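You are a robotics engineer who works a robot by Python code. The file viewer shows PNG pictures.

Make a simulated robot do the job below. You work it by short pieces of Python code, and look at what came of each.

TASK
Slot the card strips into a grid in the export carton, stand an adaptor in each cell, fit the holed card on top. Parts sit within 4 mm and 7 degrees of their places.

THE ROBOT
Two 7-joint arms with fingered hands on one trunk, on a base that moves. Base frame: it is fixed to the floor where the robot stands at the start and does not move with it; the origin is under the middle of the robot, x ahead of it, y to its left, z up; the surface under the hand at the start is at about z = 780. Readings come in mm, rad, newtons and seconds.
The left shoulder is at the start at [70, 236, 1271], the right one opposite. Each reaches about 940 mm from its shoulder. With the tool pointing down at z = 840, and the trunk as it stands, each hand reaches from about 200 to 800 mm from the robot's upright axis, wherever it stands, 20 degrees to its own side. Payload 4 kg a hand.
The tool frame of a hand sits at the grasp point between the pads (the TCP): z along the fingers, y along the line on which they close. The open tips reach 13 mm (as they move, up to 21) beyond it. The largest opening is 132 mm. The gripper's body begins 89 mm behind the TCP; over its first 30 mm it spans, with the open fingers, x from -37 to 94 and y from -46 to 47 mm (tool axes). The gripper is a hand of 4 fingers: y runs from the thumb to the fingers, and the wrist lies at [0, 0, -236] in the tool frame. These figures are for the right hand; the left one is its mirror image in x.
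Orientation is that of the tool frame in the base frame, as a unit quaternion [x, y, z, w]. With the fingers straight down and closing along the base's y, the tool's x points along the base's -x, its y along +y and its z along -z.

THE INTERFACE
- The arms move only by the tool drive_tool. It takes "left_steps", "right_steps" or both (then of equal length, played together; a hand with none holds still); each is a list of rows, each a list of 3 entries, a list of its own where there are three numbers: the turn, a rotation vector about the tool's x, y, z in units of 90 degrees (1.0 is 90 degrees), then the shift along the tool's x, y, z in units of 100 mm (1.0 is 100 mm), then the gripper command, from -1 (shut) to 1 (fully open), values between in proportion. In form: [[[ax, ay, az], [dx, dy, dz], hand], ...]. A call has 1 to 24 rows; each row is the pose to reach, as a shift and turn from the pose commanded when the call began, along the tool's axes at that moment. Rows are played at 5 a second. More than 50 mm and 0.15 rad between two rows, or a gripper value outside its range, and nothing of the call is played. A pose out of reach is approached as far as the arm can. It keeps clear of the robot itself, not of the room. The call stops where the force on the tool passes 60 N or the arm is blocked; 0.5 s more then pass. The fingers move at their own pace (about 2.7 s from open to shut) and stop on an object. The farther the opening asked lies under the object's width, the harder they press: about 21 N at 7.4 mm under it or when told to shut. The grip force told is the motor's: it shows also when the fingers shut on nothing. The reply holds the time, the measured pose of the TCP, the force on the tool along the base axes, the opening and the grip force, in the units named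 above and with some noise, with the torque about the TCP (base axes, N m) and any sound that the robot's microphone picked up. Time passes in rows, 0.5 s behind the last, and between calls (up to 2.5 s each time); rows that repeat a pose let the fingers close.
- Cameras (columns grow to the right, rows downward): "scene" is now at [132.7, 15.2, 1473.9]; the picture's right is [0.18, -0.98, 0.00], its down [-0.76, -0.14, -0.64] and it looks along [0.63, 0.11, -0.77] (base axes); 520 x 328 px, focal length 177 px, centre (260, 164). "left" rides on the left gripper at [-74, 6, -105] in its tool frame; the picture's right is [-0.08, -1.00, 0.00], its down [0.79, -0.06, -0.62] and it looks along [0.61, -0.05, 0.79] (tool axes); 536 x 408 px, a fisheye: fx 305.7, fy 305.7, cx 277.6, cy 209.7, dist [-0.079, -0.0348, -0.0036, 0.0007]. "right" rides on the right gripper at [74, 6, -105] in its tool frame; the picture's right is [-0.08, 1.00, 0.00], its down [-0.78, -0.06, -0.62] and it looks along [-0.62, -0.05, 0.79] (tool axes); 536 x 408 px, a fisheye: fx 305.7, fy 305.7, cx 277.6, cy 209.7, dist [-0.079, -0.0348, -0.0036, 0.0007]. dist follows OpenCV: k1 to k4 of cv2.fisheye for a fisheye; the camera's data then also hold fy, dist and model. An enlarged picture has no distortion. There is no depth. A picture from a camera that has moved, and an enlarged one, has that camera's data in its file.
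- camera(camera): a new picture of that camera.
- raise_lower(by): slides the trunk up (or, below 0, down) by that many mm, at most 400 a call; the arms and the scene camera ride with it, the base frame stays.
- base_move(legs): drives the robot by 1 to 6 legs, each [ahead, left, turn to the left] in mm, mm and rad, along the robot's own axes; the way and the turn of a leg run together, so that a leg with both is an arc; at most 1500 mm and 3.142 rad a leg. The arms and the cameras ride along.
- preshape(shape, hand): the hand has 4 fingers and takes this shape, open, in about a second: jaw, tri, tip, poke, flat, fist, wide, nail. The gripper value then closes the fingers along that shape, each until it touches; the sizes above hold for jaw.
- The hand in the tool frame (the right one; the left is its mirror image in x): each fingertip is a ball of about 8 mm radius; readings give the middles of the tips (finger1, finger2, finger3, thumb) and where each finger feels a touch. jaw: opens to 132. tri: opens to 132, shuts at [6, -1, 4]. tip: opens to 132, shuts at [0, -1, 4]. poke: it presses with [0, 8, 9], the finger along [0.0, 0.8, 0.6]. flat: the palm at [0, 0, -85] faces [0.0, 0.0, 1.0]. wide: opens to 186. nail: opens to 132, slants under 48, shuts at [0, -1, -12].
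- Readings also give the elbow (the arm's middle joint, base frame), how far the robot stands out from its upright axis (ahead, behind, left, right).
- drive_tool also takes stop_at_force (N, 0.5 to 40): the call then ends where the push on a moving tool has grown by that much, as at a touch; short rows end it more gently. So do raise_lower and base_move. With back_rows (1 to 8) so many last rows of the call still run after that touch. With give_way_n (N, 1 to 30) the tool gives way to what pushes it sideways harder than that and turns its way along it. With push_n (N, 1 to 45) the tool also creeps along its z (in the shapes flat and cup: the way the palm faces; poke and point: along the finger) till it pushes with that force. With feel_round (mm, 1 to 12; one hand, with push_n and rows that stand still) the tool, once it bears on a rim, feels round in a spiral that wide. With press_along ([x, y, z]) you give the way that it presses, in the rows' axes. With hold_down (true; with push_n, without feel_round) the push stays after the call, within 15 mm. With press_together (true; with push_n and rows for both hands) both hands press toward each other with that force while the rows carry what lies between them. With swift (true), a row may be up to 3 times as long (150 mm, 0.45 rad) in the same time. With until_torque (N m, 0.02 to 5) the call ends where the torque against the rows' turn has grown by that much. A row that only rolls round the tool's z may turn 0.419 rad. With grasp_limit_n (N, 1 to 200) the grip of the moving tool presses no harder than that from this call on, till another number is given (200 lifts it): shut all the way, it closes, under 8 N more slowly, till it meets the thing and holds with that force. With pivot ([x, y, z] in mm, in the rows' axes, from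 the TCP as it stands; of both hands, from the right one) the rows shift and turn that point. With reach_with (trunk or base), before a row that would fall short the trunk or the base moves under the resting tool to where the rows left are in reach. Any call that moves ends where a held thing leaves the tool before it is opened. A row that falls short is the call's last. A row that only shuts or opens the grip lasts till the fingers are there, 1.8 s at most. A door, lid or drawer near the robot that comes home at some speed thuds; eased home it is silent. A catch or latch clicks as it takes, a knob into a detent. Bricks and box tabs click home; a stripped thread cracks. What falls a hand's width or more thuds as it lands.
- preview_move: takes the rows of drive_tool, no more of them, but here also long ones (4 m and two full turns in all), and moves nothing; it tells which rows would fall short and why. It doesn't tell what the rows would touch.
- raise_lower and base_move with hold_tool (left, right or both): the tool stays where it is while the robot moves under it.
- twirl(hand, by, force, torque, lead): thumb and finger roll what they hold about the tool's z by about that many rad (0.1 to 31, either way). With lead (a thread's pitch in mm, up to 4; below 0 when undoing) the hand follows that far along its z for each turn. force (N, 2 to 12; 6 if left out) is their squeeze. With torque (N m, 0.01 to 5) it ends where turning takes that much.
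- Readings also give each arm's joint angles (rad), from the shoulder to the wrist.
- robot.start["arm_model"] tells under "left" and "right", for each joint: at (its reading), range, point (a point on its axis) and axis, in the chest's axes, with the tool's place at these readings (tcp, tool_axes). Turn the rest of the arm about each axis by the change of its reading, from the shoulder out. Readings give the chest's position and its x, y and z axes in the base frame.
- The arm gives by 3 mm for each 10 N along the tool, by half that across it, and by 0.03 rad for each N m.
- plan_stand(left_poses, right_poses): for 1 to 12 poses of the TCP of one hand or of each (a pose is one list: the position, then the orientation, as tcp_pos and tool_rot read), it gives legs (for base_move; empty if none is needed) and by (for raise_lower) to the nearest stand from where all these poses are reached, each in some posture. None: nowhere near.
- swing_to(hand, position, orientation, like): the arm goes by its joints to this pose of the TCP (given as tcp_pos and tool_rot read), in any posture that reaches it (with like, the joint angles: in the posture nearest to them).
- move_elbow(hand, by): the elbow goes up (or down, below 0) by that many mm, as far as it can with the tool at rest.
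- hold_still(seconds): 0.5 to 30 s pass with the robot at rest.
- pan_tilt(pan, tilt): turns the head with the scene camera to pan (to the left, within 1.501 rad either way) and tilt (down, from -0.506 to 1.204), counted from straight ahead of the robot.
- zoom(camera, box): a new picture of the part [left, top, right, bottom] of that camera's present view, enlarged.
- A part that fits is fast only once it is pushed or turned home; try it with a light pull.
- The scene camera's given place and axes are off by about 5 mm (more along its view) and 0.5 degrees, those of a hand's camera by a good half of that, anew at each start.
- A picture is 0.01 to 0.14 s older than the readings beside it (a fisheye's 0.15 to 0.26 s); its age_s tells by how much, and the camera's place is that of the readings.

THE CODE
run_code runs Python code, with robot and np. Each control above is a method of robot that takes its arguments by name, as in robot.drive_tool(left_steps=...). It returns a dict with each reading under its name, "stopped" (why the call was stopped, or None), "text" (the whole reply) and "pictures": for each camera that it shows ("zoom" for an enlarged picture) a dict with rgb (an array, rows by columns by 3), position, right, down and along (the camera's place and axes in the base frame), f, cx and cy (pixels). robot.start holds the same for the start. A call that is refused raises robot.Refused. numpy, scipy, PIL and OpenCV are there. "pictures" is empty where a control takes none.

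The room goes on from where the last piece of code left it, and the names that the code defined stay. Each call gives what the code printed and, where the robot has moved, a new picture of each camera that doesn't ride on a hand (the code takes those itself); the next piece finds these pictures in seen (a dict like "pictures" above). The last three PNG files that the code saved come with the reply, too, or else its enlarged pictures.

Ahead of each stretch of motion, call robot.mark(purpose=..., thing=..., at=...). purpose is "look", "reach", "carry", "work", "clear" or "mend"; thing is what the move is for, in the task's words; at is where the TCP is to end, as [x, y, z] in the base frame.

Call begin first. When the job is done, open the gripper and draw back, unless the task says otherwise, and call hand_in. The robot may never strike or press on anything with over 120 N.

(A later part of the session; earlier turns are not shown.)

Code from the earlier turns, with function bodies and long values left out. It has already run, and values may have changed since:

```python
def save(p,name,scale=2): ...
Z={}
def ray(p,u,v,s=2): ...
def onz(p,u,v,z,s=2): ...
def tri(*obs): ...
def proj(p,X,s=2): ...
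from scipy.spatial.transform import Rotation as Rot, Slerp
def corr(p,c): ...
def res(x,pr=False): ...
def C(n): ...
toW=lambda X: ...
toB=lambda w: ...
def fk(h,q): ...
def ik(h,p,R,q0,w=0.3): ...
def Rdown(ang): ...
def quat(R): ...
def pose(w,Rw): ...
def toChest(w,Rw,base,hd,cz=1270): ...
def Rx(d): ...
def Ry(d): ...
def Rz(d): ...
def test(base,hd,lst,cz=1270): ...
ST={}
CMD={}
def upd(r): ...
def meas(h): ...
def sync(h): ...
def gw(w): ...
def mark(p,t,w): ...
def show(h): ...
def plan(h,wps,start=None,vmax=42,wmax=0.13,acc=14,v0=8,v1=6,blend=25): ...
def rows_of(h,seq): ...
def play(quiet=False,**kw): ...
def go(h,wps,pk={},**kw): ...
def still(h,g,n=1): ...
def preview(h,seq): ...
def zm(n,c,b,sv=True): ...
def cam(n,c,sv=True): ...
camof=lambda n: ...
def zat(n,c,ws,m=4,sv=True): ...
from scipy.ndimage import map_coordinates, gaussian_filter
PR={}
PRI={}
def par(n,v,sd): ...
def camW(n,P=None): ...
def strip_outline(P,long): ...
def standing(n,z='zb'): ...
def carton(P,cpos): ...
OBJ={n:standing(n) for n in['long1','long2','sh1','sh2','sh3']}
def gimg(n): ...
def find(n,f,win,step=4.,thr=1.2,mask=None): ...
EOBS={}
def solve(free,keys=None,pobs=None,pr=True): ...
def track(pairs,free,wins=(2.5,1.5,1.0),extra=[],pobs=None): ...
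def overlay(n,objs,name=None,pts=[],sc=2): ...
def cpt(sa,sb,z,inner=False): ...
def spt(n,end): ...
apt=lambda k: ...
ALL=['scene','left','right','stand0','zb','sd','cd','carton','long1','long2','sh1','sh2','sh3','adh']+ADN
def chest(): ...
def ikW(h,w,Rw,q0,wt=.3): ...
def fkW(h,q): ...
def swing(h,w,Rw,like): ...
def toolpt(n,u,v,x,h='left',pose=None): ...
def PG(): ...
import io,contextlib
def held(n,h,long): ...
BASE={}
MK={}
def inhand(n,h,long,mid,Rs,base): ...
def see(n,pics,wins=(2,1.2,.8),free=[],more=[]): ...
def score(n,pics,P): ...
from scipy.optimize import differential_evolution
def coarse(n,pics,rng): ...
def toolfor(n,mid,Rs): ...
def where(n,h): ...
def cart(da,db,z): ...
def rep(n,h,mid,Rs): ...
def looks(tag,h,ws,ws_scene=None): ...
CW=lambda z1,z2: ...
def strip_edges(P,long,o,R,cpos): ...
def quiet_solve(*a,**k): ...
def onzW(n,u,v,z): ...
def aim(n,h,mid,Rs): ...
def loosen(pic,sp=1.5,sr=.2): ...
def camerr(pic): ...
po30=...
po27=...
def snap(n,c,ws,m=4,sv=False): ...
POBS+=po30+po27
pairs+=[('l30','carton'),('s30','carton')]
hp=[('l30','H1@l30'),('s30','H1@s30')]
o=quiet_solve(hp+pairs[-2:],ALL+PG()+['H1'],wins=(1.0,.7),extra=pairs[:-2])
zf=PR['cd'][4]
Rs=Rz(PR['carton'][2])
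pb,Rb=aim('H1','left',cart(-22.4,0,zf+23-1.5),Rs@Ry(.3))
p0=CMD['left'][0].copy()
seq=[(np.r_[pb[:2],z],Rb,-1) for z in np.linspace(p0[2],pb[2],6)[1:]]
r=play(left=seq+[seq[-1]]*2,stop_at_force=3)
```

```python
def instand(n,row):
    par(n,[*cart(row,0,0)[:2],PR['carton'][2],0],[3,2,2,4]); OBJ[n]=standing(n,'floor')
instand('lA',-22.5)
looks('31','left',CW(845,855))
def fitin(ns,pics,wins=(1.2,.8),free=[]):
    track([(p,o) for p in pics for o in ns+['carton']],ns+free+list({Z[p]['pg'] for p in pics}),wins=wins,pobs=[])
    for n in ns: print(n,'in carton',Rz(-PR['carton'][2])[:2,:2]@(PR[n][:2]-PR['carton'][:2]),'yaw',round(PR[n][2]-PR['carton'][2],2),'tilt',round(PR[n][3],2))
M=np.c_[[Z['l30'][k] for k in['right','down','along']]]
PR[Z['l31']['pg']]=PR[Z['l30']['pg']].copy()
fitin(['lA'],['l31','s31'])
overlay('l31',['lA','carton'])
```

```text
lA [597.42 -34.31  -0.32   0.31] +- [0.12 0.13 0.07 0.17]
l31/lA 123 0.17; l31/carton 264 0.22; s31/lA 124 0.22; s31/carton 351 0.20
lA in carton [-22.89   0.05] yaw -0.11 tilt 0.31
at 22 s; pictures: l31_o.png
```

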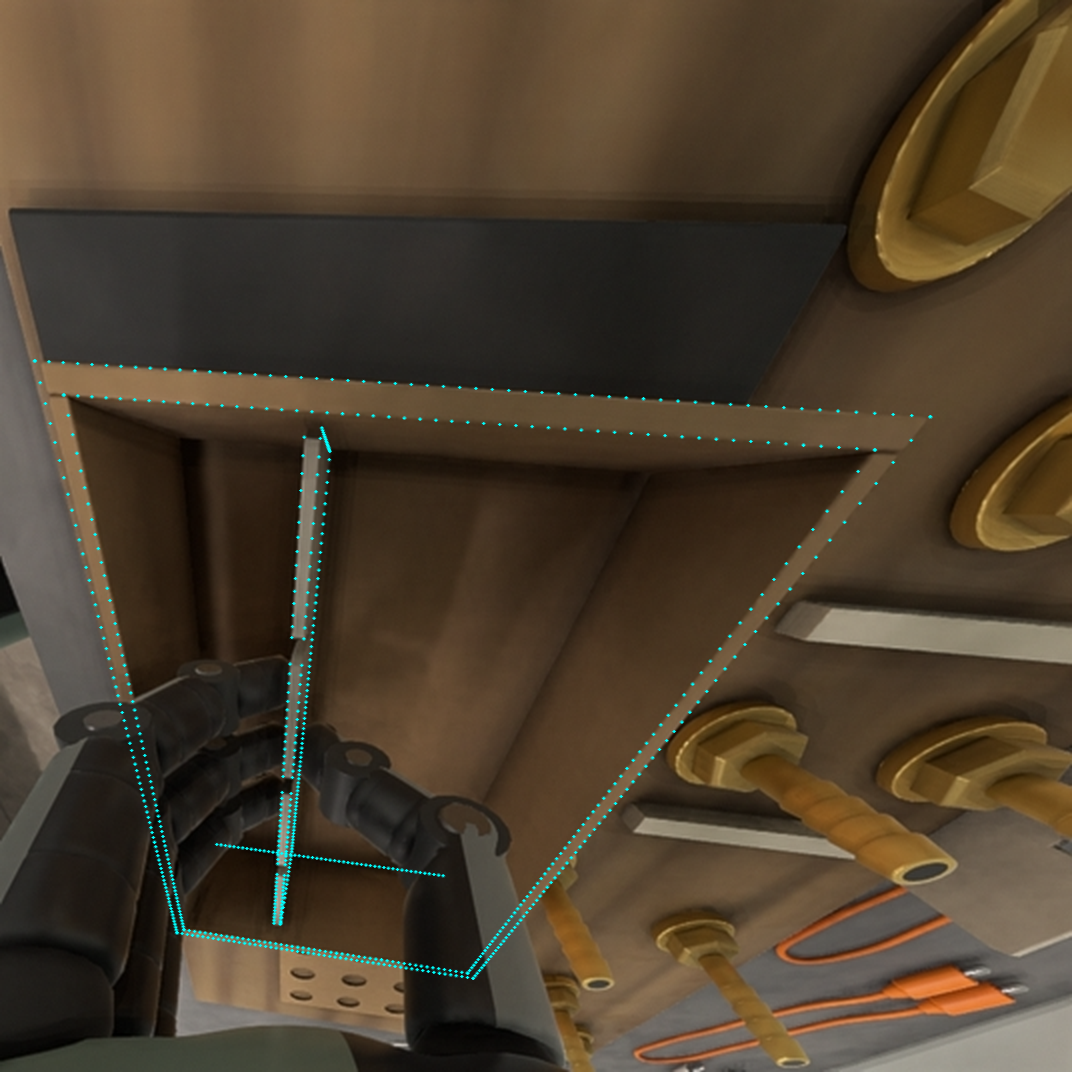

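```python
mark('clear','long card strip',CMD['left'][0]+[0,0,50])
p,R=CMD['left']
r=play(left=[(p,R,gw(w)) for w in(3.5,7,10.5,14,14)]); print(ST['left_fingertips'])
looks('32','left',CW(845,855)); PR[Z['l32']['pg']]=PR[Z['l31']['pg']].copy()
fitin(['lA'],['l32','s32'],wins=(1.5,1,.7))
overlay('l32',['lA','carton'])
```

```text
left W[596.11 -27.67 841.2 ] err[-1.01 -0.39  0.46] rot[-0.05  0.36 -0.1 ] F[-0.05  0.22 -0.4 ] open 13.9 gf 0.1 q[ 1.6   0.37 -1.99  1.89 -1.17  0.02 -0.01] stop=None t=24.3
[[-22.9, 15.3, 5.2], [0.1, 15.0, 4.8], [23.7, 14.9, 4.7], [0.0, -16.8, 3.7]]
lA [597.21 -34.33  -0.29   0.08] +- [0.13 0.13 0.07 0.18]
l32/lA 125 0.20; l32/carton 269 0.21; s32/lA 122 0.20; s32/carton 343 0.21
lA in carton [-23.1    0.04] yaw -0.08 tilt 0.08
at 24 s; pictures: scene, l32_o.png
```

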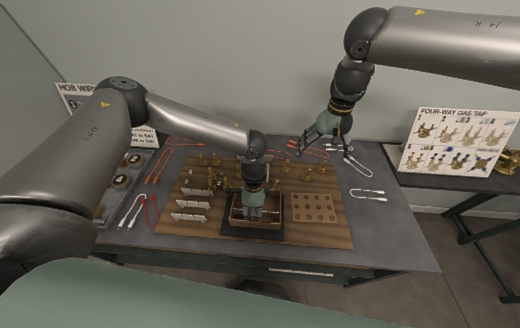

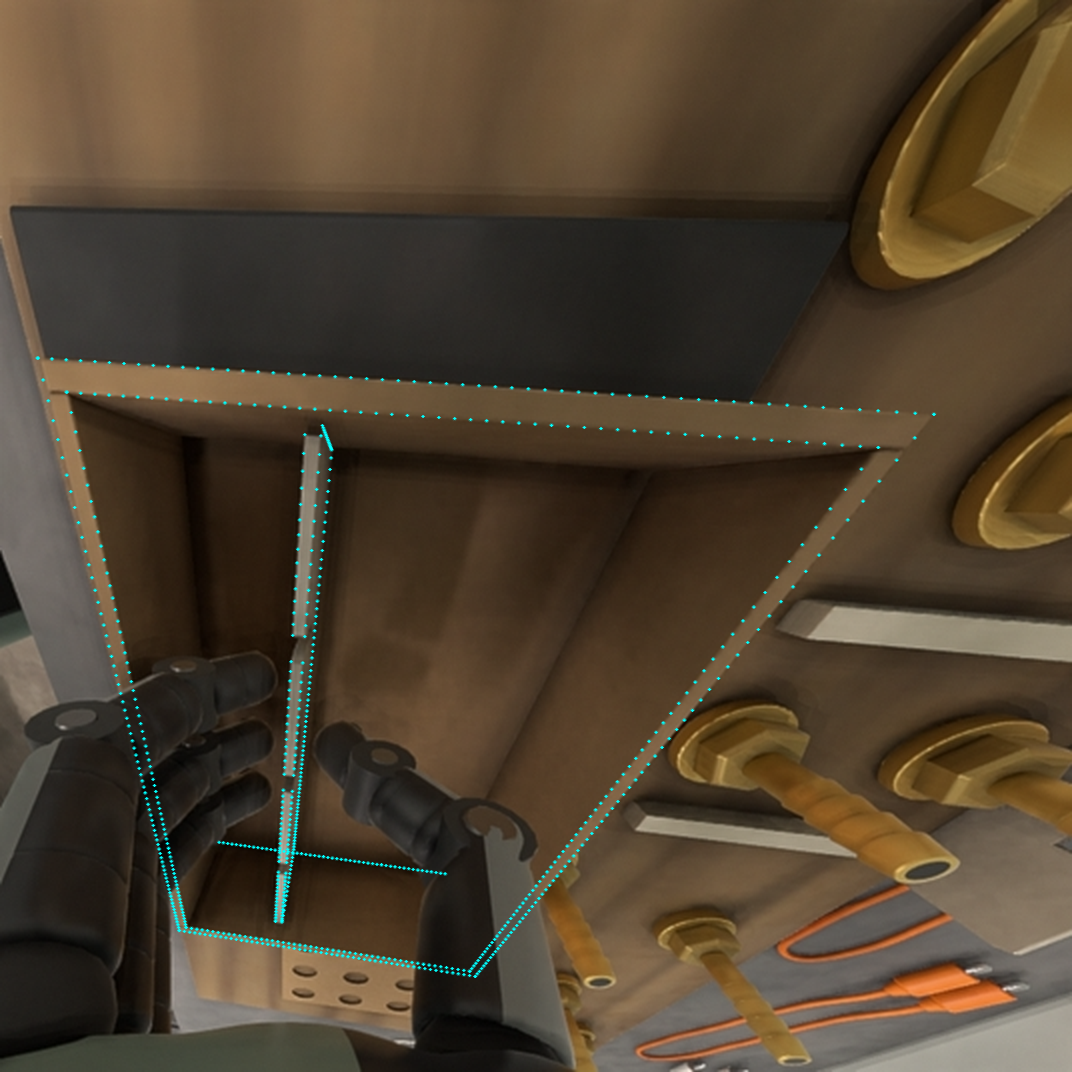

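```python
a,b,y,_=PR['long2']; Rg=Rdown(180+y); zt=PR['zb'][0]+45.7
tgt=np.array([a-1.0,b+34,zt-4])
p0=CMD['left'][0]
seq=plan('left',[(p0+[0,0,22],None,gw(14),10),(p0+[4,0,58],None,gw(16),25),(tgt+[0,0,66],Rg,gw(16),42),(tgt+[0,0,28],Rg,gw(16),14)],blend=25)
preview('left',seq+[(tgt,Rg,gw(16))])
```

```text
every row is in reach
left fingertips at the last pose, as now bent (base frame): [[839.0, 263.0, 825.0], [844.0, 241.0, 825.0], [850.0, 219.0, 825.0], [875.0, 249.0, 826.0]]
at 24 s; pictures: scene
```

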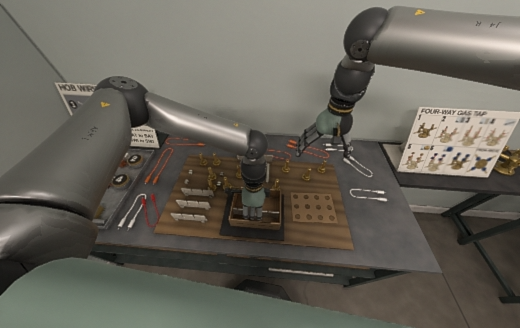

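```python
mark('reach','long card strip',tgt)
play(left=seq+[seq[-1]]); print(ST['chest position'])
snap('l33','left',[[893,90,835],[893,-90,789],[850,-25,860],[920,60,835],[800,60,860]])
snap('s33','scene',[[893,90,835],[893,-90,789],[850,-25,860],[920,60,880],[800,60,860]])
snap('r33','right',[[893,90,900],[893,-90,789],[850,-25,860],[920,60,880],[800,60,860]])
overlay('l33',['long2'],pts=[apt(k)(PR) for k in ['ad6','ad7','ad8','ad10']]);overlay('r33',['long2'],pts=[meas('left')[0]+meas('left')[1]@t for t in np.array(ST['left_fingertips'])])
```

```text
left W[892.17  35.   858.5 ] err[-0.3   0.6   0.07] rot[ 0.14 -0.18  0.07] F[-0.62 -1.29 -0.3 ] open 15.5 gf 0.0 q[ 1.58  0.03 -2.3   0.6  -1.11  0.58 -0.77] stop=None t=28.5
[195.0, -24.8, 1268.5]
at 28 s; pictures: scene, l33_o.png, r33_o.png
```

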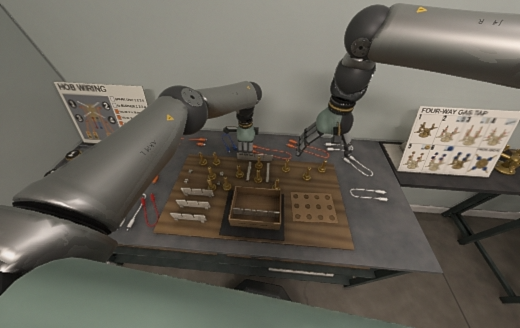

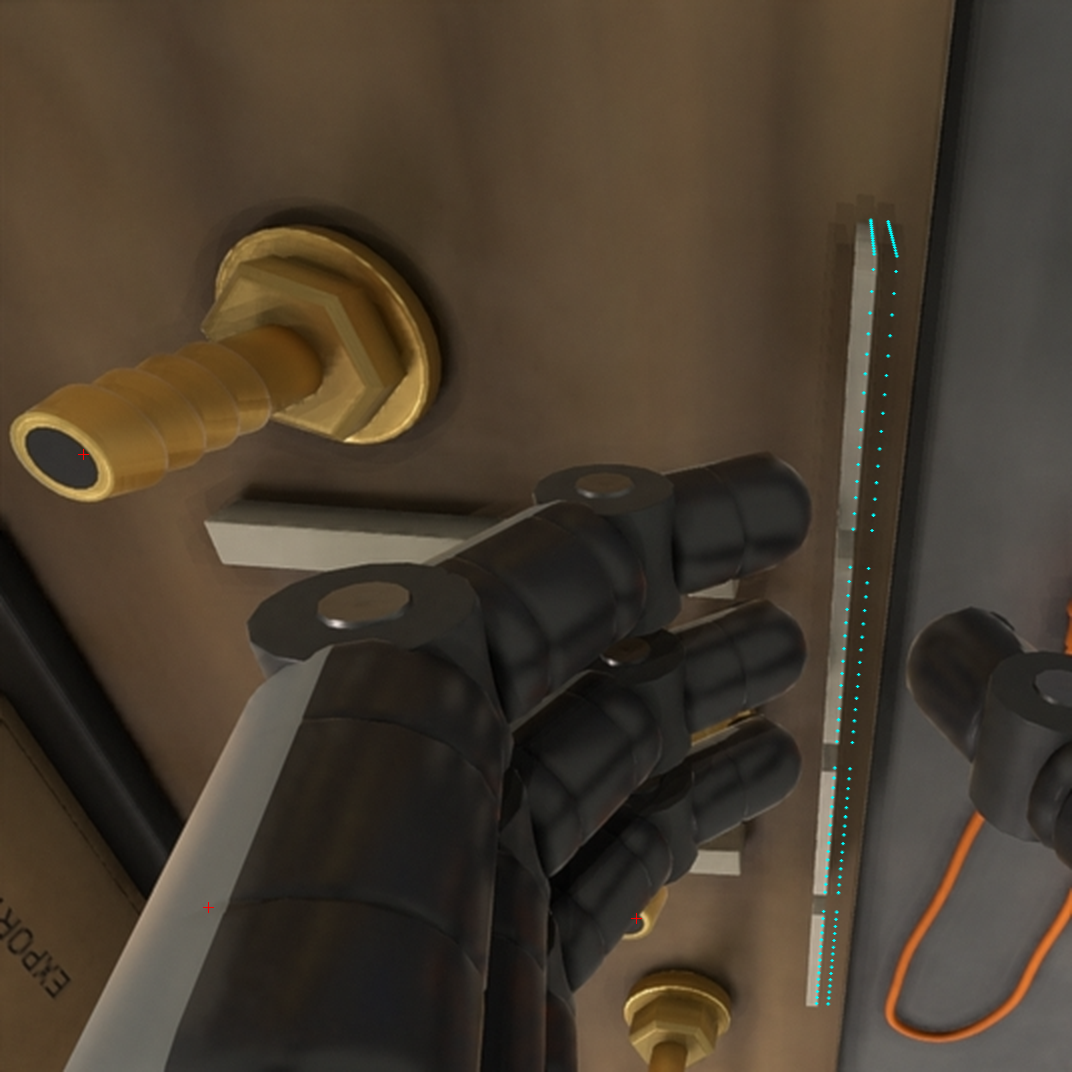

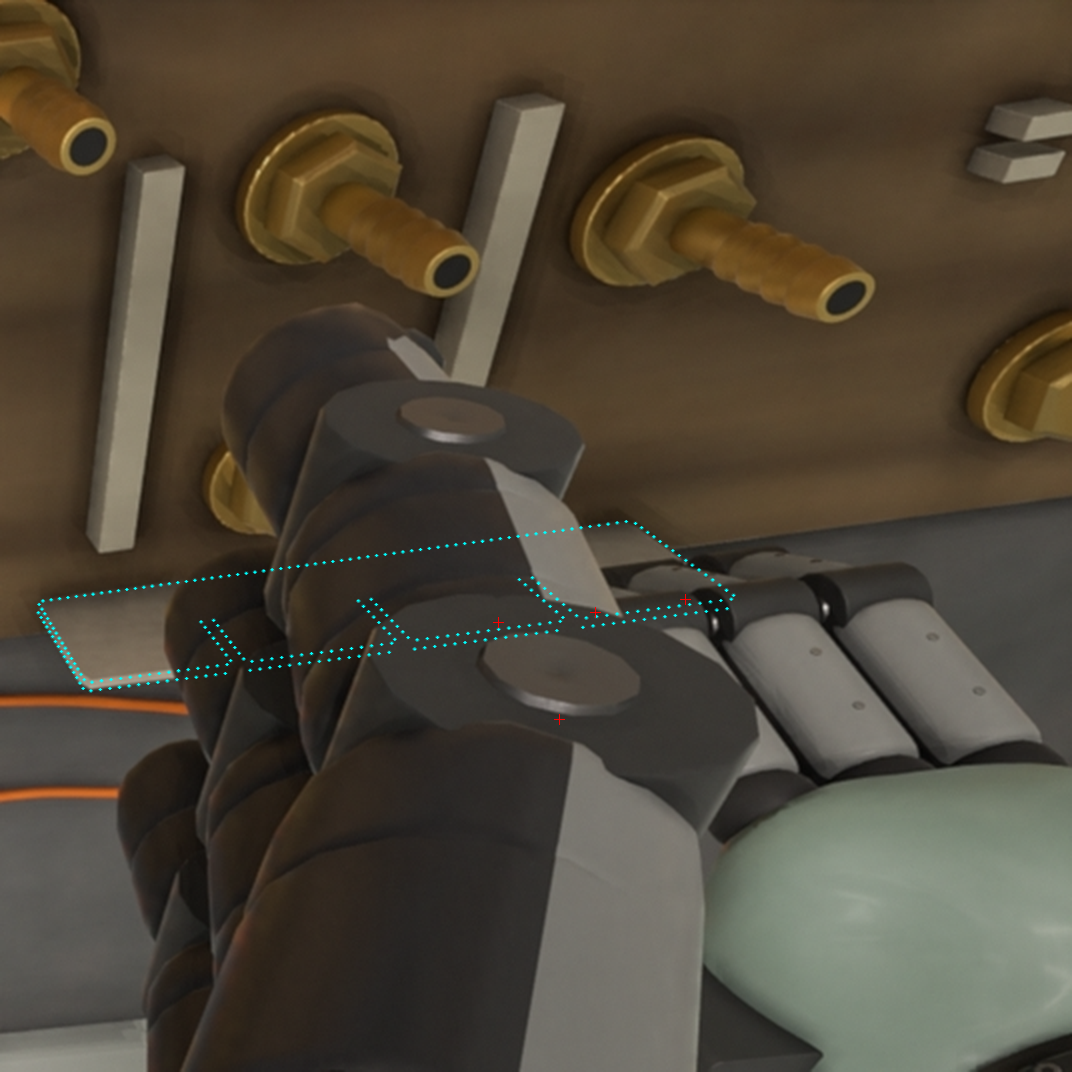

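```python
CT={'left':np.array([-74.7,5.4,-103.4]),'right':np.array([72.9,6,-105.2])}
NOM={'left':np.array([[-.08,-1,0],[.79,-.06,-.62],[.61,-.05,.79]]).T}
def truetool(pic,P=None):
    P=P or PR;z=Z[pic];h=z['cam'];p,R=z['tool'][h]
    P0=dict(P);P0[z['pg']]=np.zeros(6);q=camW(pic,P);q0=camW(pic,P0)
    dR=np.c_[q['right'],q['down'],q['along']]@np.c_[q0['right'],q0['down'],q0['along']].T
    raw=toW(z['position'])+(q['position']-q0['position']); Rt=dR@R
    return raw-Rt@CT[h],Rt
REF={}
def held(n,h,long):
    def mk(pic):
        ref=REF[h]
        def f(P,cpos):
            p,R=truetool(ref,P); x=P[n]; Rs=R@Rot.from_rotvec(np.radians(x[3:])).as_matrix()@BASE[n]
            return strip_edges(P,long,p+R@x[:3]-Rs[:,2]*P['sd'][0]/2,Rs,cpos)
        return f
    return mk
def now(h): return truetool(REF[h])
def where(n,h):
    p,R=now(h);x=PR[n];Rs=R@Rot.from_rotvec(np.radians(x[3:])).as_matrix()@BASE[n]; return p+R@x[:3],Rs
def aimtool(h,p,R):
    pm,Rm=now(h); return CMD[h][0]+(p-pm),R@Rm.T@CMD[h][1]
def aim(n,h,mid,Rs): return aimtool(h,*toolfor(n,mid,Rs))
def inhand(n,h,long,x0,base):
    BASE[n]=base; par(n,x0,[2,1.5,2,3,2,1.5]); MK[n]=held(n,h,long)
def looks(tag,h,ws,ws_scene=None):
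    snap(h[0]+tag,h,ws); snap('s'+tag,'scene',ws_scene or ws); REF[h]=h[0]+tag
REF['left']='l33'
po33=[('l33',spt('long2',1),865,257),('l33',spt('long2',-1),811,1004),('l33',apt('ad6'),61,456)]
g=loosen('l33',2,.2); solve([g],[],po33); POBS+=po33
pairs+=[('l33','long2'),('s33','long2')]
o=quiet_solve(pairs[-2:],ALL+PG(),wins=(1.0,.7),extra=pairs[:-2]); print(o[:100])
print(camerr('l33'),now('left')[0],meas('left')[0])
REF['left']='l30';print(now('left')[0]-Z['l30']['tool']['left'][0]);REF['left']='l33'
a,b,y,_=PR['long2']; tgt=np.array([a-0.8,b+34,PR['zb'][0]+45.7-4])
pg_,Rg_=aimtool('left',tgt,Rdown(180+y)); print(pg_)
seq=plan('left',[(pg_+[0,0,16],Rg_,gw(16)),(pg_,Rg_,gw(16))],vmax=9,v1=3,blend=6)
play(left=seq+[seq[-1]])
looks('34','left',[[893,90,835],[893,-90,789],[860,-25,860],[920,60,835]])
g=loosen('l34',1,.12);PR[g]=PR[Z['l33']['pg']].copy()
track([('l34','long2')],[g],wins=(1.5,1,.7),pobs=[]); p,R=now('left');print(p-tgt,R.T@(np.array([a,b+34,tgt[2]-4])-p),ST['left_fingertips'])
overlay('l34',['long2'])
```

```text
l33/(865, 257) 2 2.85; l33/(811, 1004) 2 3.17; l33/(61, 456) 2 3.02
scene [ 1.09  5.87  5.6   0.29  0.71 -0.17] +- [1.21 1.18 1.42 0.03 0.09 0.1 ]
left [ 0.92  2.63  5.42  0.29 -0.01 -0.08] +- [0.64 1.04 1.25 0.07 0.1  0.11]
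right [-1.61  0.75 -3.79 -0.02  0.1  -0.22] +- [1.09 1.46 1.48 0.12 0.13 0.14]
stand0 [-0.54 -0.33  0.  ] +- [0.23 0.36 0.02]
zb [788.83] +- [1.48]
sd [ 45.68   3.11  45.     3.59   1.61 175.7  130.55] +- [0.12 0.03 0.02 0.08 0.08 0.24 0.19]
cd [184.86 140.06   3.88 798.59 801.33 855.64] +- [0.24 0.19 0.03 1.48 1.48 1.46]
carton [620.29 -34.32  -0.2 ] +- [0.72 0.65 0.13]
long1 [520.   228.37  -0.89   0.02] +- [0.67 0.72 0.13 0.08]
long2 [893.18   0.71   0.31  -0.05] +- [0.75 0.79 0.14 0.16]
sh1 [563.1  219.01   0.4   -0.07] +- [0.65 0.67 0.13 0.12]
sh2 [618.16 219.35   0.41  -0.11] +- [0.64 0.64 0.13 0.09]
sh3 [673.08 219.68   0.41   0.08] +- [0.64 0.63 0.14 0.11]
l33/long2 72 0.10; s33/long2 140 0.20; s10/long1 174 0.11; s10/sh1 122 0.14; s10/sh2 126 0.15; l11/l
(array([ 2.15, -0.61, -0.2 ]), array([ 0.01, -0.09, -0.04])) [895.4   34.07 858.92] [892.17  35.   858.5 ]
[1.44 0.46 2.28]
[889.45  35.03 830.04]
left W[890.14  33.43 829.2 ] err[ 0.69 -1.6  -0.84] rot[-0.11  0.25 -0.01] F[-0.19 -0.36  0.3 ] open 15.5 gf 0.0 q[ 1.51 -0.   -2.34  0.52 -1.06  0.62 -0.77] stop=None t=29.7
l34/long2 51 0.23
[ 1.47 -1.24 -1.18] [-1.26  0.64  2.82] [[-22.6, 16.3, 5.2], [0.0, 16.5, 4.4], [23.1, 16.2, 6.0], [0.0, -17.5, 3.0]]
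at 30 s; pictures: scene, l34_o.png
```

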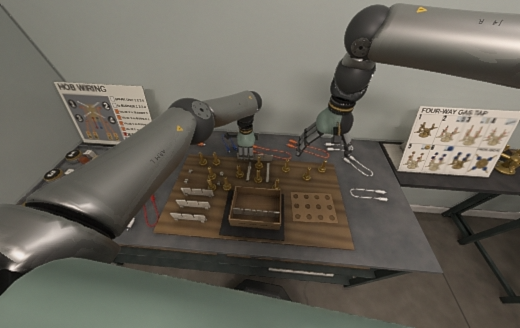

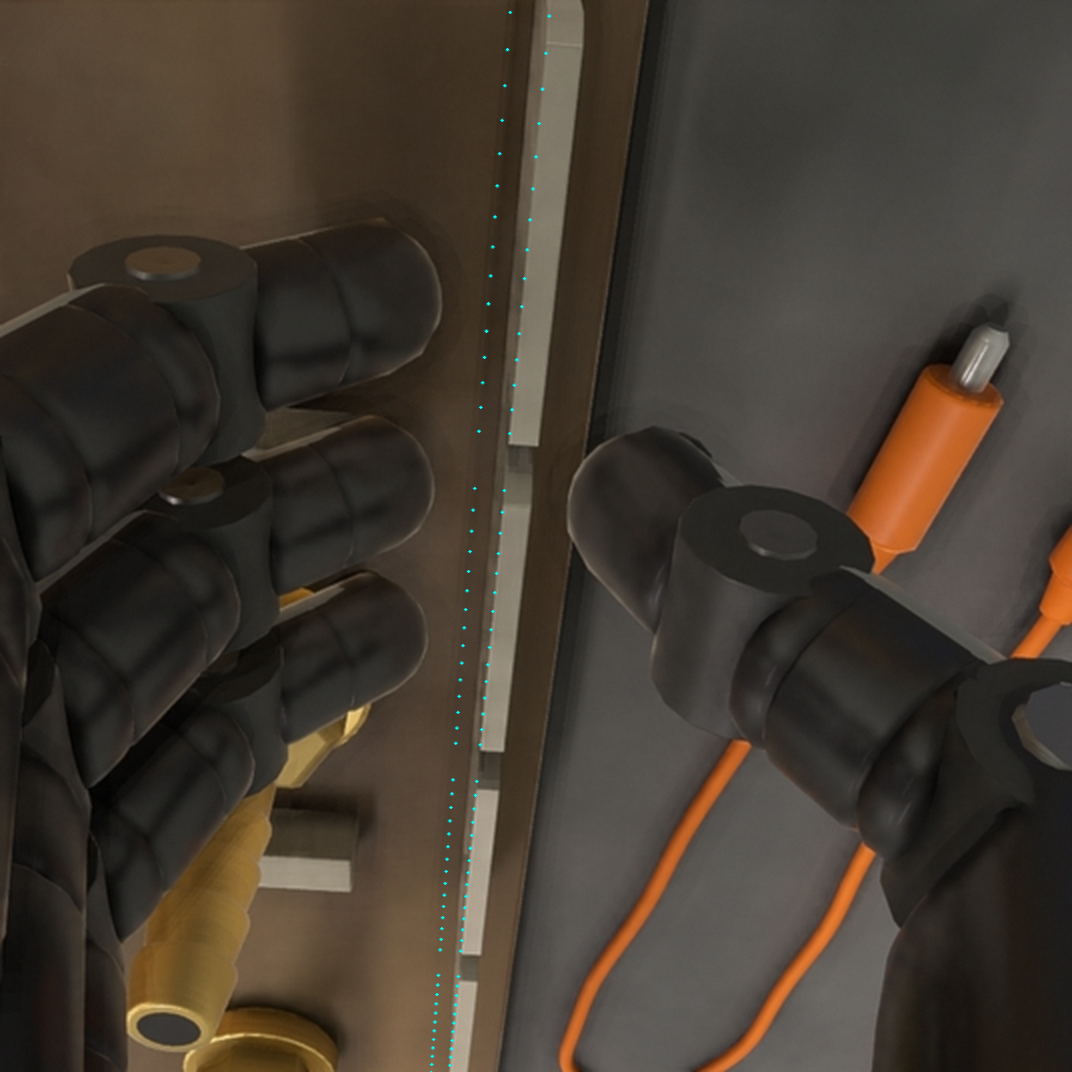

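```python
p,R=CMD['left'];p=p+[1.3,0,.5]
r=play(left=[(p,R,gw(16)),(p,R,-1),(p,R,-1),(p,R,-1)],grasp_limit_n=15); print(ST['left_fingertips'])
inhand('H2','left',True,[33,-2.5,18,6.5,0,-.4],Rdown(180).T)
Rs=Rz(PR['carton'][2]); p1,R1=toolfor('H2',cart(22.3,0,885),Rs); pf,_=toolfor('H2',cart(22.3,0,824.3),Rs)
looks('35','left',[[893,90,835],[893,-90,789],[860,-25,860],[920,60,835]])
coarse('H2',['l35','s35'],[2,2.5,2,3,1,1]); see('H2',['l35','s35'],wins=(1,.7)); print(where('H2','left')[0])
overlay('s35',['H2@s35'])
```

```text
left W[891.83  35.28 831.2 ] err[1.08 0.25 0.66] rot[-0.11  0.25 -0.01] F[-0.    0.41  0.2 ] open 0.2 gf 15.1 q[ 1.51 -0.01 -2.35  0.52 -1.06  0.63 -0.77] stop=None t=31.4
  | left_touch: [[-22.7, 1.6, 4.2], [-0.6, 0.8, 3.9], [23.2, 1.1, 4.0], [-0.3, -1.7, 3.0]]
[[-22.7, 6.8, 4.9], [-0.2, 6.9, 5.1], [23.6, 6.5, 5.0], [0.0, -8.1, 2.4]]
coarse [33.73 -2.32 18.27  5.84 -0.33 -0.16] 1993
H2 [33.61 -2.4  19.29  5.63 -0.42 -0.17] +- [1.07 0.11 1.06 0.23 0.21 0.05]
l35/H2@l35 66 0.25; s35/H2@s35 131 0.24
[893.93   0.51 812.92]
at 31 s; pictures: scene, s35_o.png
```

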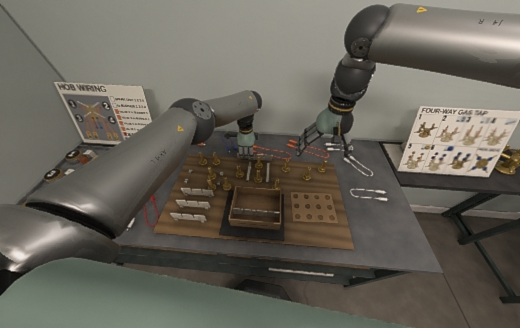

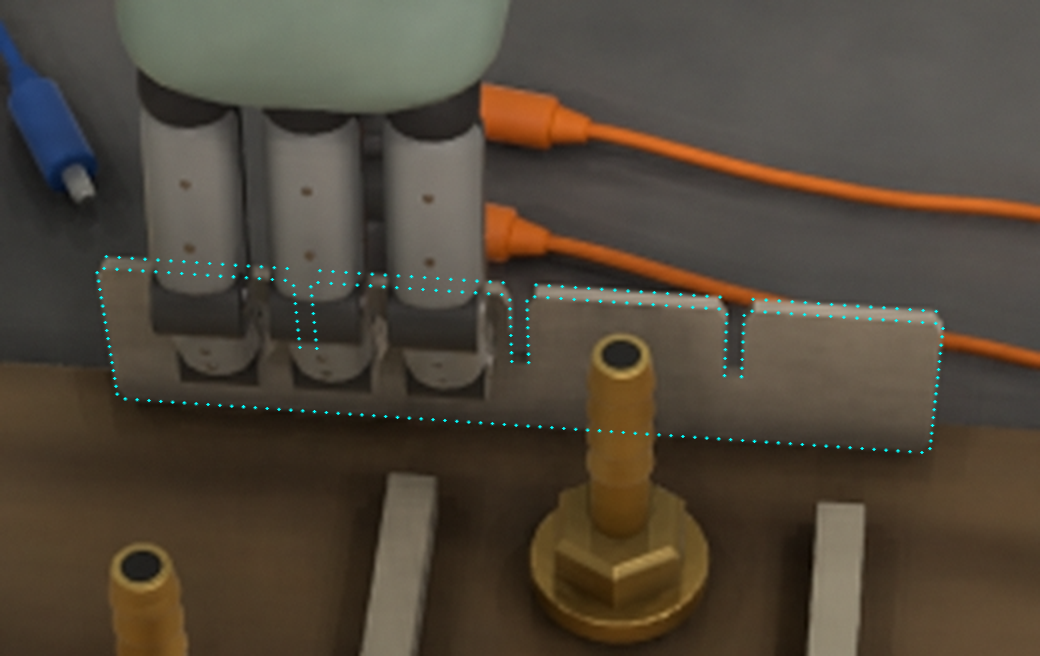

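```python
Rs=Rz(PR['carton'][2]); p1,R1=toolfor('H2',cart(22.2,0,885),Rs); pf,_=toolfor('H2',cart(22.2,0,824.3),Rs)
mark('carry','long card strip',pf)
p0=CMD['left'][0]
seq=plan('left',[([p0[0],p0[1],922],None,-1,24),([700,p1[1],920],R1,-1,40),(p1,R1,-1,22)],blend=25,v1=4)
play(left=seq+[seq[-1]]*3)
looks('36','left',CW(850,908)+[cart(22,88,908)])
coarse('H2',['l36','s36'],[1.5,1.5,1.5,3,1.5,1])
see('H2',['l36','s36'],wins=(1.5,1,.7),more=[('l36','carton'),('s36','carton'),('l36','lA'),('s36','lA')])
rep('H2','left',cart(22.2,0,885),Rs);print(camerr('l36'),now('left')[0]-meas('left')[0])
overlay('l36',['H2@l36','carton','lA']);overlay('s36',['H2@s36','carton','lA'])
```

```text
left W[639.31   0.5  905.4 ] err[-2.9   1.14  1.22] rot[-0.11  0.23 -0.07] F[ 0.14  0.58 -0.4 ] open 0.4 gf 15.2 q[ 1.75  0.46 -1.99  1.89 -1.2   0.15 -0.08] stop=None t=35.3
  | left_touch: [[-23.5, 0.9, 3.9], [0.2, 0.4, 3.7], [23.0, 1.1, 4.2], [-0.3, -2.3, 3.9]]
coarse [34.5  -2.42 17.8   7.06 -0.02 -0.09] 1930
H2 [35.33 -2.18 16.66  6.86 -0.24 -0.06] +- [0.14 0.05 0.23 0.1  0.19 0.04]
l36/H2@l36 123 0.26; s36/H2@s36 129 0.20; l36/carton 272 0.24; s36/carton 344 0.18; l36/lA 101 0.66; s36/lA 165 0.14
H2 mid [639.81 -34.6  888.66] off [-2.68 -0.2   3.66] rot off [-0.29 -0.91 -0.21]
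(array([-0.02,  1.05,  0.34]), array([ 0.02,  0.1 , -0.04])) [ 0.35  0.38 -0.27]
at 35 s; pictures: scene, l36_o.png, s36_o.png
```

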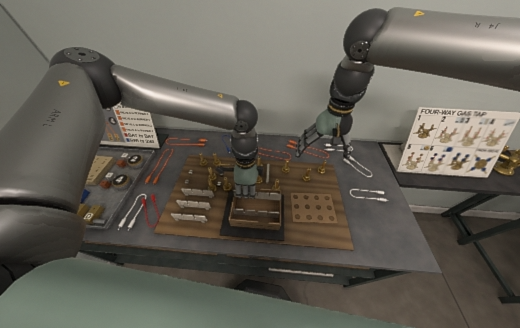

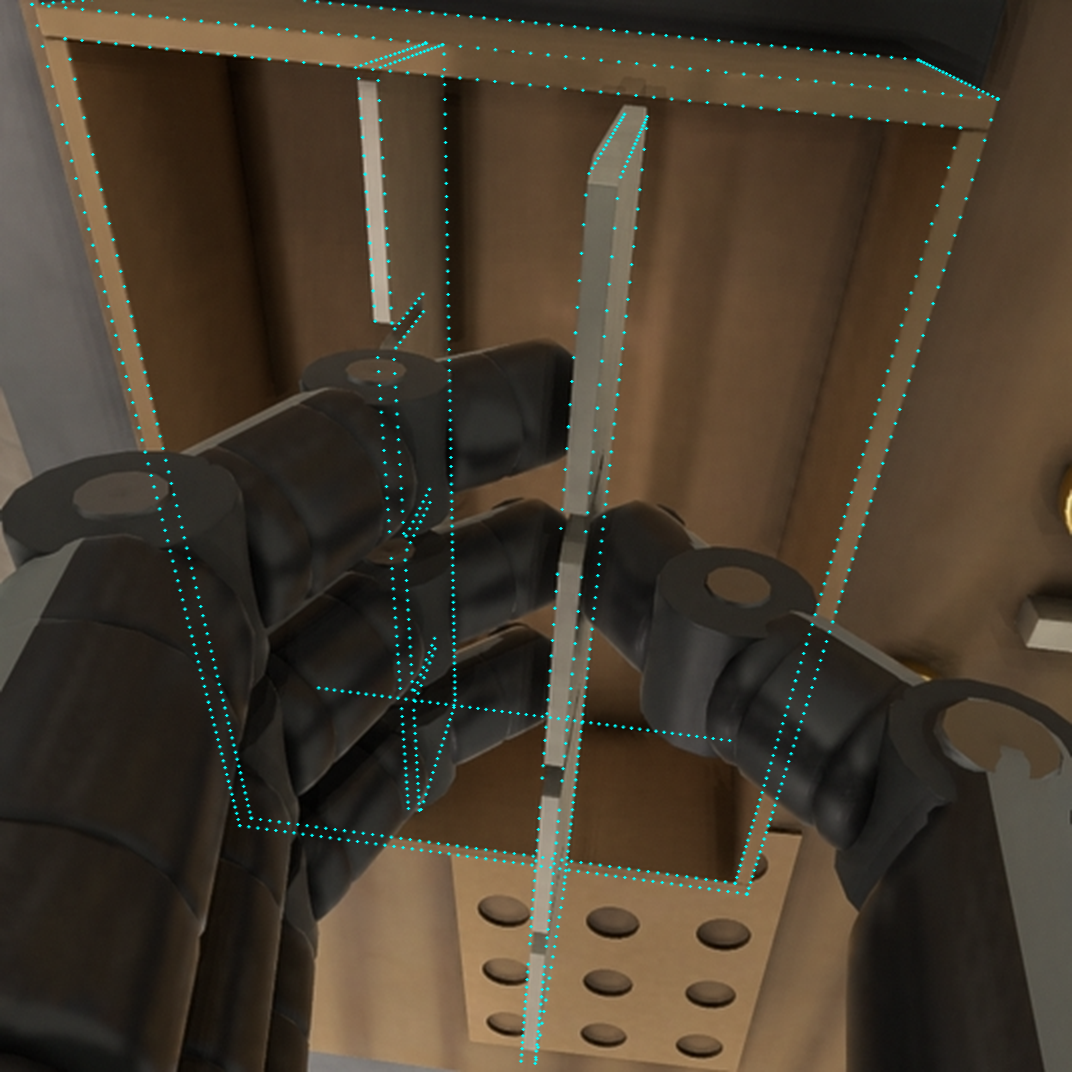

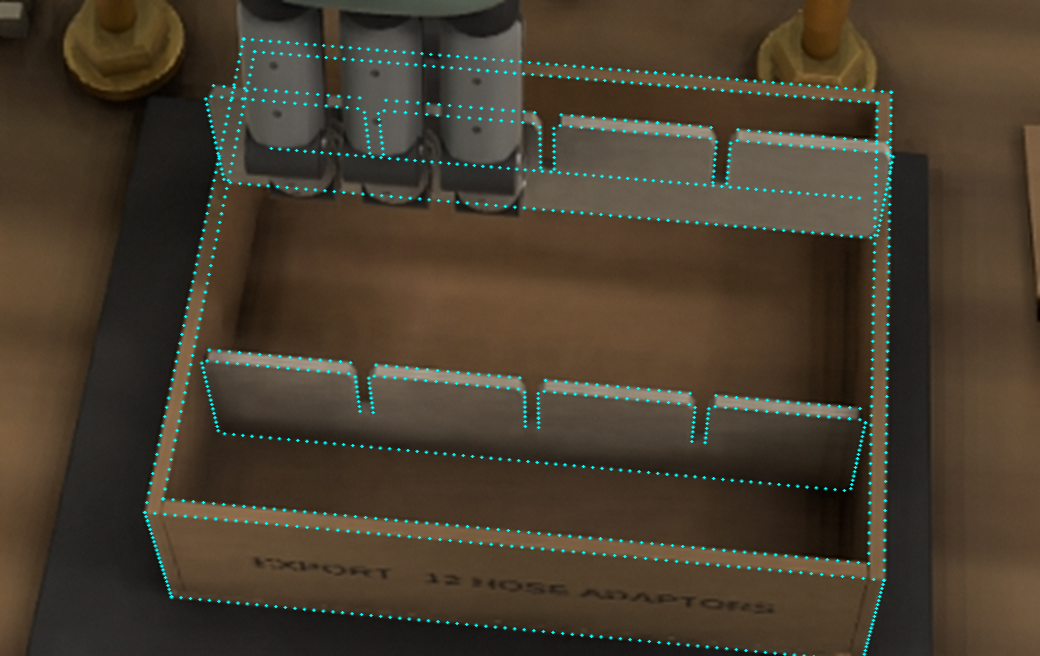

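```python
zf=PR['cd'][4]
pa,Ra=aim('H2','left',cart(22.1,0,883),Rs); pb,_=aim('H2','left',cart(22.1,0,zf+23+2.5),Rs)
seq=plan('left',[(pa,Ra,-1,2.5),(pa-[0,0,9],Ra,-1,3),(pb,Ra,-1,5)],v0=2,v1=2,blend=1)
r=play(left=seq+[seq[-1]]*2,stop_at_force=4)
looks('37','left',CW(845,855))
see('H2',['l37','s37'],wins=(1.5,1,.7),more=[('l37','carton'),('s37','carton'),('s37','lA')])
rep('H2','left',cart(22.1,0,zf+23),Rs);print(camerr('l37'),now('left')[0]-meas('left')[0])
overlay('l37',['H2@l37','carton','lA'])
```

```text
STOPPED stopped in row 17 (left hand): the force on the tool changed by as much as was asked; the commanded pose now lies on the row's line, as far along as the tool got
left W[644.35  -2.48 843.3 ] err[0. 0. 0.] rot[0. 0. 0.] F[0.7  0.76 0.6 ] open 0.5 gf 15.3 q[ 1.64  0.41 -2.04  1.77 -1.14  0.08 -0.15] stop=stopped in row 17 (left hand): the force on the tool changed by as much as was asked; the commanded pose now lies on the row's line, as far along as the tool got t=39.1
  | left_touch: [[-23.2, 0.9, 4.2], [0.2, 1.0, 3.3], [23.6, 1.8, 3.0], [0.0, -1.9, 4.5]]
H2 [35.01 -2.78 17.97  6.36  0.08 -0.67] +- [0.17 0.06 0.22 0.13 0.21 0.05]
l37/H2@l37 123 0.15; s37/H2@s37 129 0.31; l37/carton 266 0.39; s37/carton 376 0.20; s37/lA 164 0.18
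H2 mid [644.63 -35.09 826.97] off [ 2.24 -0.69  2.64] rot off [0.03 0.35 0.34]
(array([-0.43,  0.98,  0.2 ]), array([ 0.03,  0.11, -0.17])) [-0.05  2.38  1.89]
at 39 s; pictures: scene, l37_o.png
```

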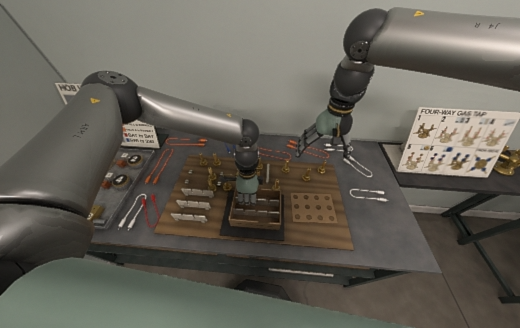

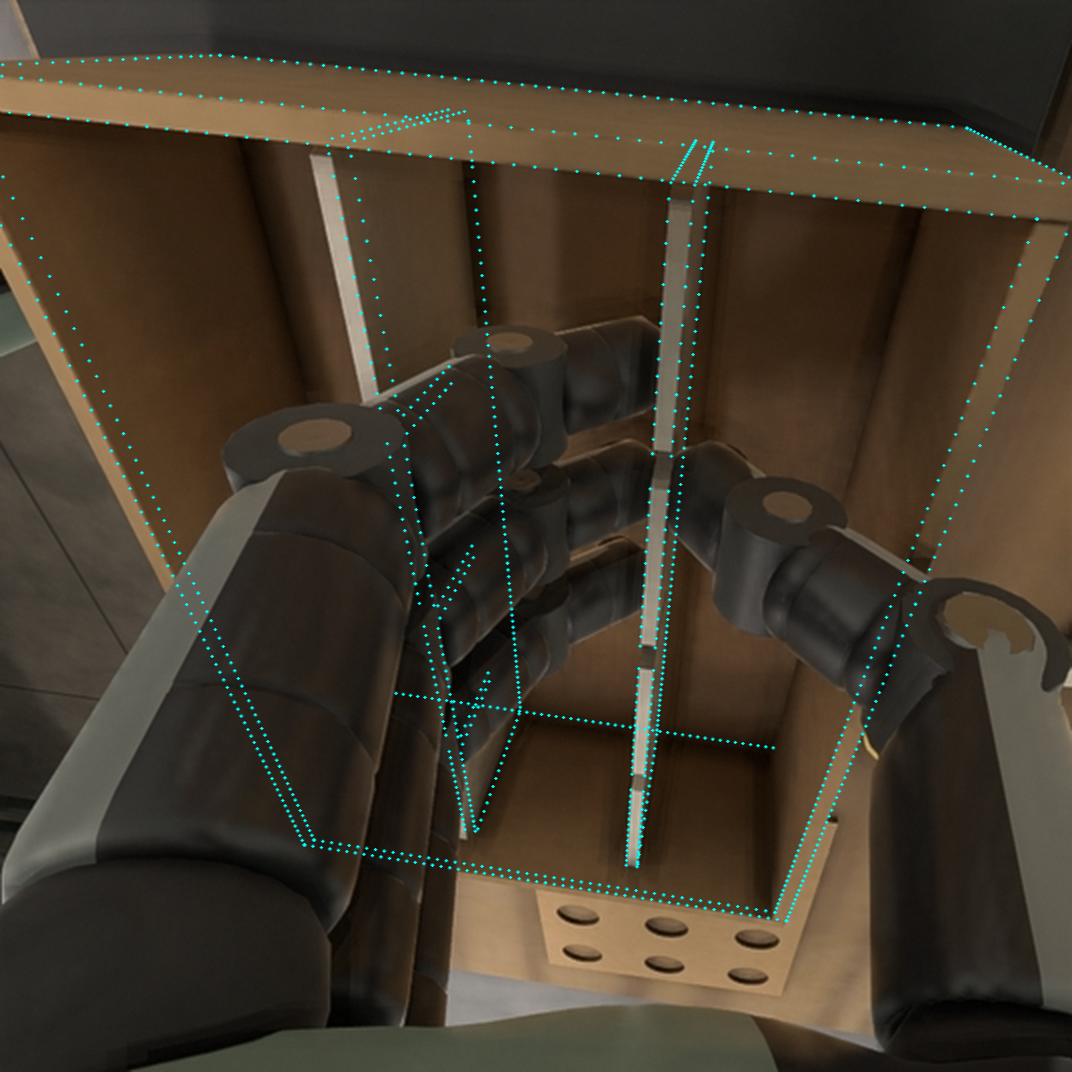

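```python
def hand_caps(p,R,tips):
    C_=[]
    for i,t in enumerate(np.array(tips,float)):
        s=-1 if i==3 else 1; x=t[0]; o=abs(t[1])
        dip=np.array([x,s*(min(o+19,o*.62+23)),t[2]-19]);pip=np.array([x,s*(45+(4 if i==3 else 0)+o*.15),-44]);b=np.array([x*(1 if i<3 else 0)+(0),s*30,-92])
        C_+=[(t+[0,0,2],dip,10.),(dip,pip,12.),(pip,b,13.5)]
    C_+=[(np.array([-12,0,-125.]),np.array([12,0,-125.]),44.),(np.array([0,0,-150.]),np.array([0,0,-260.]),45.)]
    return [(p+R@a,p+R@b,r) for a,b,r in C_]
def occluded(pic,X,own=None):
    z=Z[pic];o=camW(pic)['position'];X=np.atleast_2d(X);D=X-o;L=np.linalg.norm(D,axis=1);D=D/L[:,None];m=np.zeros(len(X),bool)
    for a,b,r in z.get('caps',[]):
        for c in a+np.linspace(0,1,max(2,int(np.linalg.norm(b-a)/5)))[:,None]*(b-a):
            t=D@(c-o);d2=((c-o)**2).sum()-t*t;m|=(d2<r*r)&(t>0)&(t-np.sqrt(np.maximum(r*r-d2,0))<L-4)
    for nm,c,R,hf in z.get('boxes',[]):
        if nm==own and nm!='carton': continue
        oo=R.T@(o-c);dd=D@R+1e-12;t1=(-hf-oo)/dd;t2=(hf-oo)/dd;tn=np.minimum(t1,t2).max(1);tf=np.maximum(t1,t2).min(1)
        m|=(tn<tf)&(tn>0)&(tn<L-3)
    return m
INC=['lA']
def boxes():
    Wb,Wa,w,zm_,zf,zr=PR['cd'];R=Rz(PR['carton'][2]);B=[];zc=(zm_+zr)/2;hz=(zr-zm_)/2-.3
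    for s in(-1,1): B+=[('carton',cart(s*(Wa-w)/2,0,zc),R,np.array([w/2-.3,Wb/2-.3,hz])),('carton',cart(0,s*(Wb-w)/2,zc),R,np.array([Wa/2-.3,w/2-.3,hz]))]
    for n in INC:
        a,b,y,t=PR[n];R=Rz(y)@Ry(t);B.append((n,np.array([a,b,zf])+R@[0,0,23],R,np.array([2,88 if n[0]=='l' else 65.5,23])))
    return B
def addocc(pic,heldn=None,h=None):
    z=Z[pic];z['caps']=sum([hand_caps(*z['tool'][k],ST[k+'_fingertips']) for k in['left','right']],[]);z['boxes']=boxes()
    for n,hh in heldn or []:
        m,R=where(n,hh);z['boxes'].append((n,m,R,np.array([2.5,88 if LONG[n] else 65.5,23.5])))
LONG={'H1':True,'H2':True}
_find=find
def find(n,f,win,mask=None,own=None):
    S=_find(n,f,win,mask=mask)
    if len(S) and 'caps' in Z[n]:
        E,_=f(PR,camW(n)['position']);i=S[:,0].astype(int);S=S[~occluded(n,E[i,0]+S[:,1:2]*(E[i,1]-E[i,0]),own)]
    return S
def track(pairs,free,wins=(2.5,1.5,1.0),extra=[],pobs=None):
    for w in wins:
        for n,o in pairs: EOBS[n,o]=find(n,OBJ[o],w,own=o.split('@')[0])
        solve(free,list(pairs)+list(extra),pobs,pr=(w==wins[-1]))
def grads(pic):
    p=Z[pic]
    if 'gx' not in p: p['gy'],p['gx']=np.gradient(gaussian_filter(gimg(pic).mean(0),1.0))
    return p['gx'],p['gy']
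def samples(pic,o):
    E,V=OBJ[o](PR,camW(pic)['position']);ix=np.where(V)[0];L=np.linalg.norm(E[ix,1]-E[ix,0],axis=1);m=np.maximum(2,(L/4).astype(int))
    if not len(ix): return np.zeros(0,int),np.zeros(0)
    i=np.repeat(ix,m);t=np.concatenate([(np.arange(k)+.5)/k for k in m]);X=E[i,0]+t[:,None]*(E[i,1]-E[i,0]);k=~occluded(pic,X,o.split('@')[0])
    return i[k],t[k]
def escore(pic,q,X,T):
    gx,gy=grads(pic);uv=proj(q,X,1);d=proj(q,X+T,1)-uv;d/=np.linalg.norm(d,axis=1)[:,None]+1e-9;c=[uv[:,1]-.5,uv[:,0]-.5]
    return np.sqrt(np.minimum(np.abs(-d[:,1]*map_coordinates(gx,c,order=1)+d[:,0]*map_coordinates(gy,c,order=1)),12)).sum()
def camfit(pic,objs,rng=3.5):
    XS=[];TS=[];q=camW(pic)
    for o in objs:
        i,t=samples(pic,o);E,_=OBJ[o](PR,q['position']);XS.append(E[i,0]+t[:,None]*(E[i,1]-E[i,0]));d=E[i,1]-E[i,0];TS.append(d/np.linalg.norm(d,axis=1)[:,None])
    X=np.vstack(XS);T=np.vstack(TS);g=Z[pic]['pg'];sc=np.array([rng]*3+[.3]*3)
    s=differential_evolution(lambda x:-escore(pic,camW(pic,{**PR,g:x*sc}),X,T),[(-1,1)]*6,popsize=12,maxiter=50,tol=.003,seed=1,polish=False)
    PR[g]=s.x*sc; PRI[g]=(np.zeros(6),np.array([1.5]*3+[.15]*3))
    with contextlib.redirect_stdout(io.StringIO()): track([(pic,o) for o in objs],[g],wins=(1,.7),pobs=[])
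    print('camfit',pic,*camerr(pic),[(o,len(EOBS[pic,o])) for o in objs])
addocc('l37',[('H2','left')]);addocc('s37',[('H2','left')])
camfit('l37',['carton','lA'])
see('H2',['l37','s37'],wins=(1.5,1,.7),more=[('l37','carton'),('s37','carton'),('s37','lA'),('l37','lA')])
rep('H2','left',cart(22.1,0,zf+23),Rs);print(camerr('l37'),now('left')[0]-meas('left')[0])
overlay('l37',['H2@l37','carton','lA']);overlay('s37',['H2@s37','carton','lA'])
```

```text
camfit l37 [ 0.47  0.63 -2.09] [ 0.04  0.02 -0.19] [('carton', 262), ('lA', 41)]
H2 [34.32 -2.73 17.7   6.23  0.14 -0.69] +- [0.16 0.06 0.29 0.14 0.29 0.05]
l37/H2@l37 114 0.12; s37/H2@s37 94 0.23; l37/carton 261 0.20; s37/carton 362 0.19; s37/lA 164 0.18; l37/lA 41 0.63
H2 mid [645.67 -34.72 824.92] off [ 3.28 -0.32  0.59] rot off [-0.02  0.4   0.34]
(array([ 0.49,  0.63, -2.09]), array([ 0.04,  0.03, -0.19])) [ 0.99  2.05 -0.43]
at 39 s; pictures: l37_o.png, s37_o.png
```

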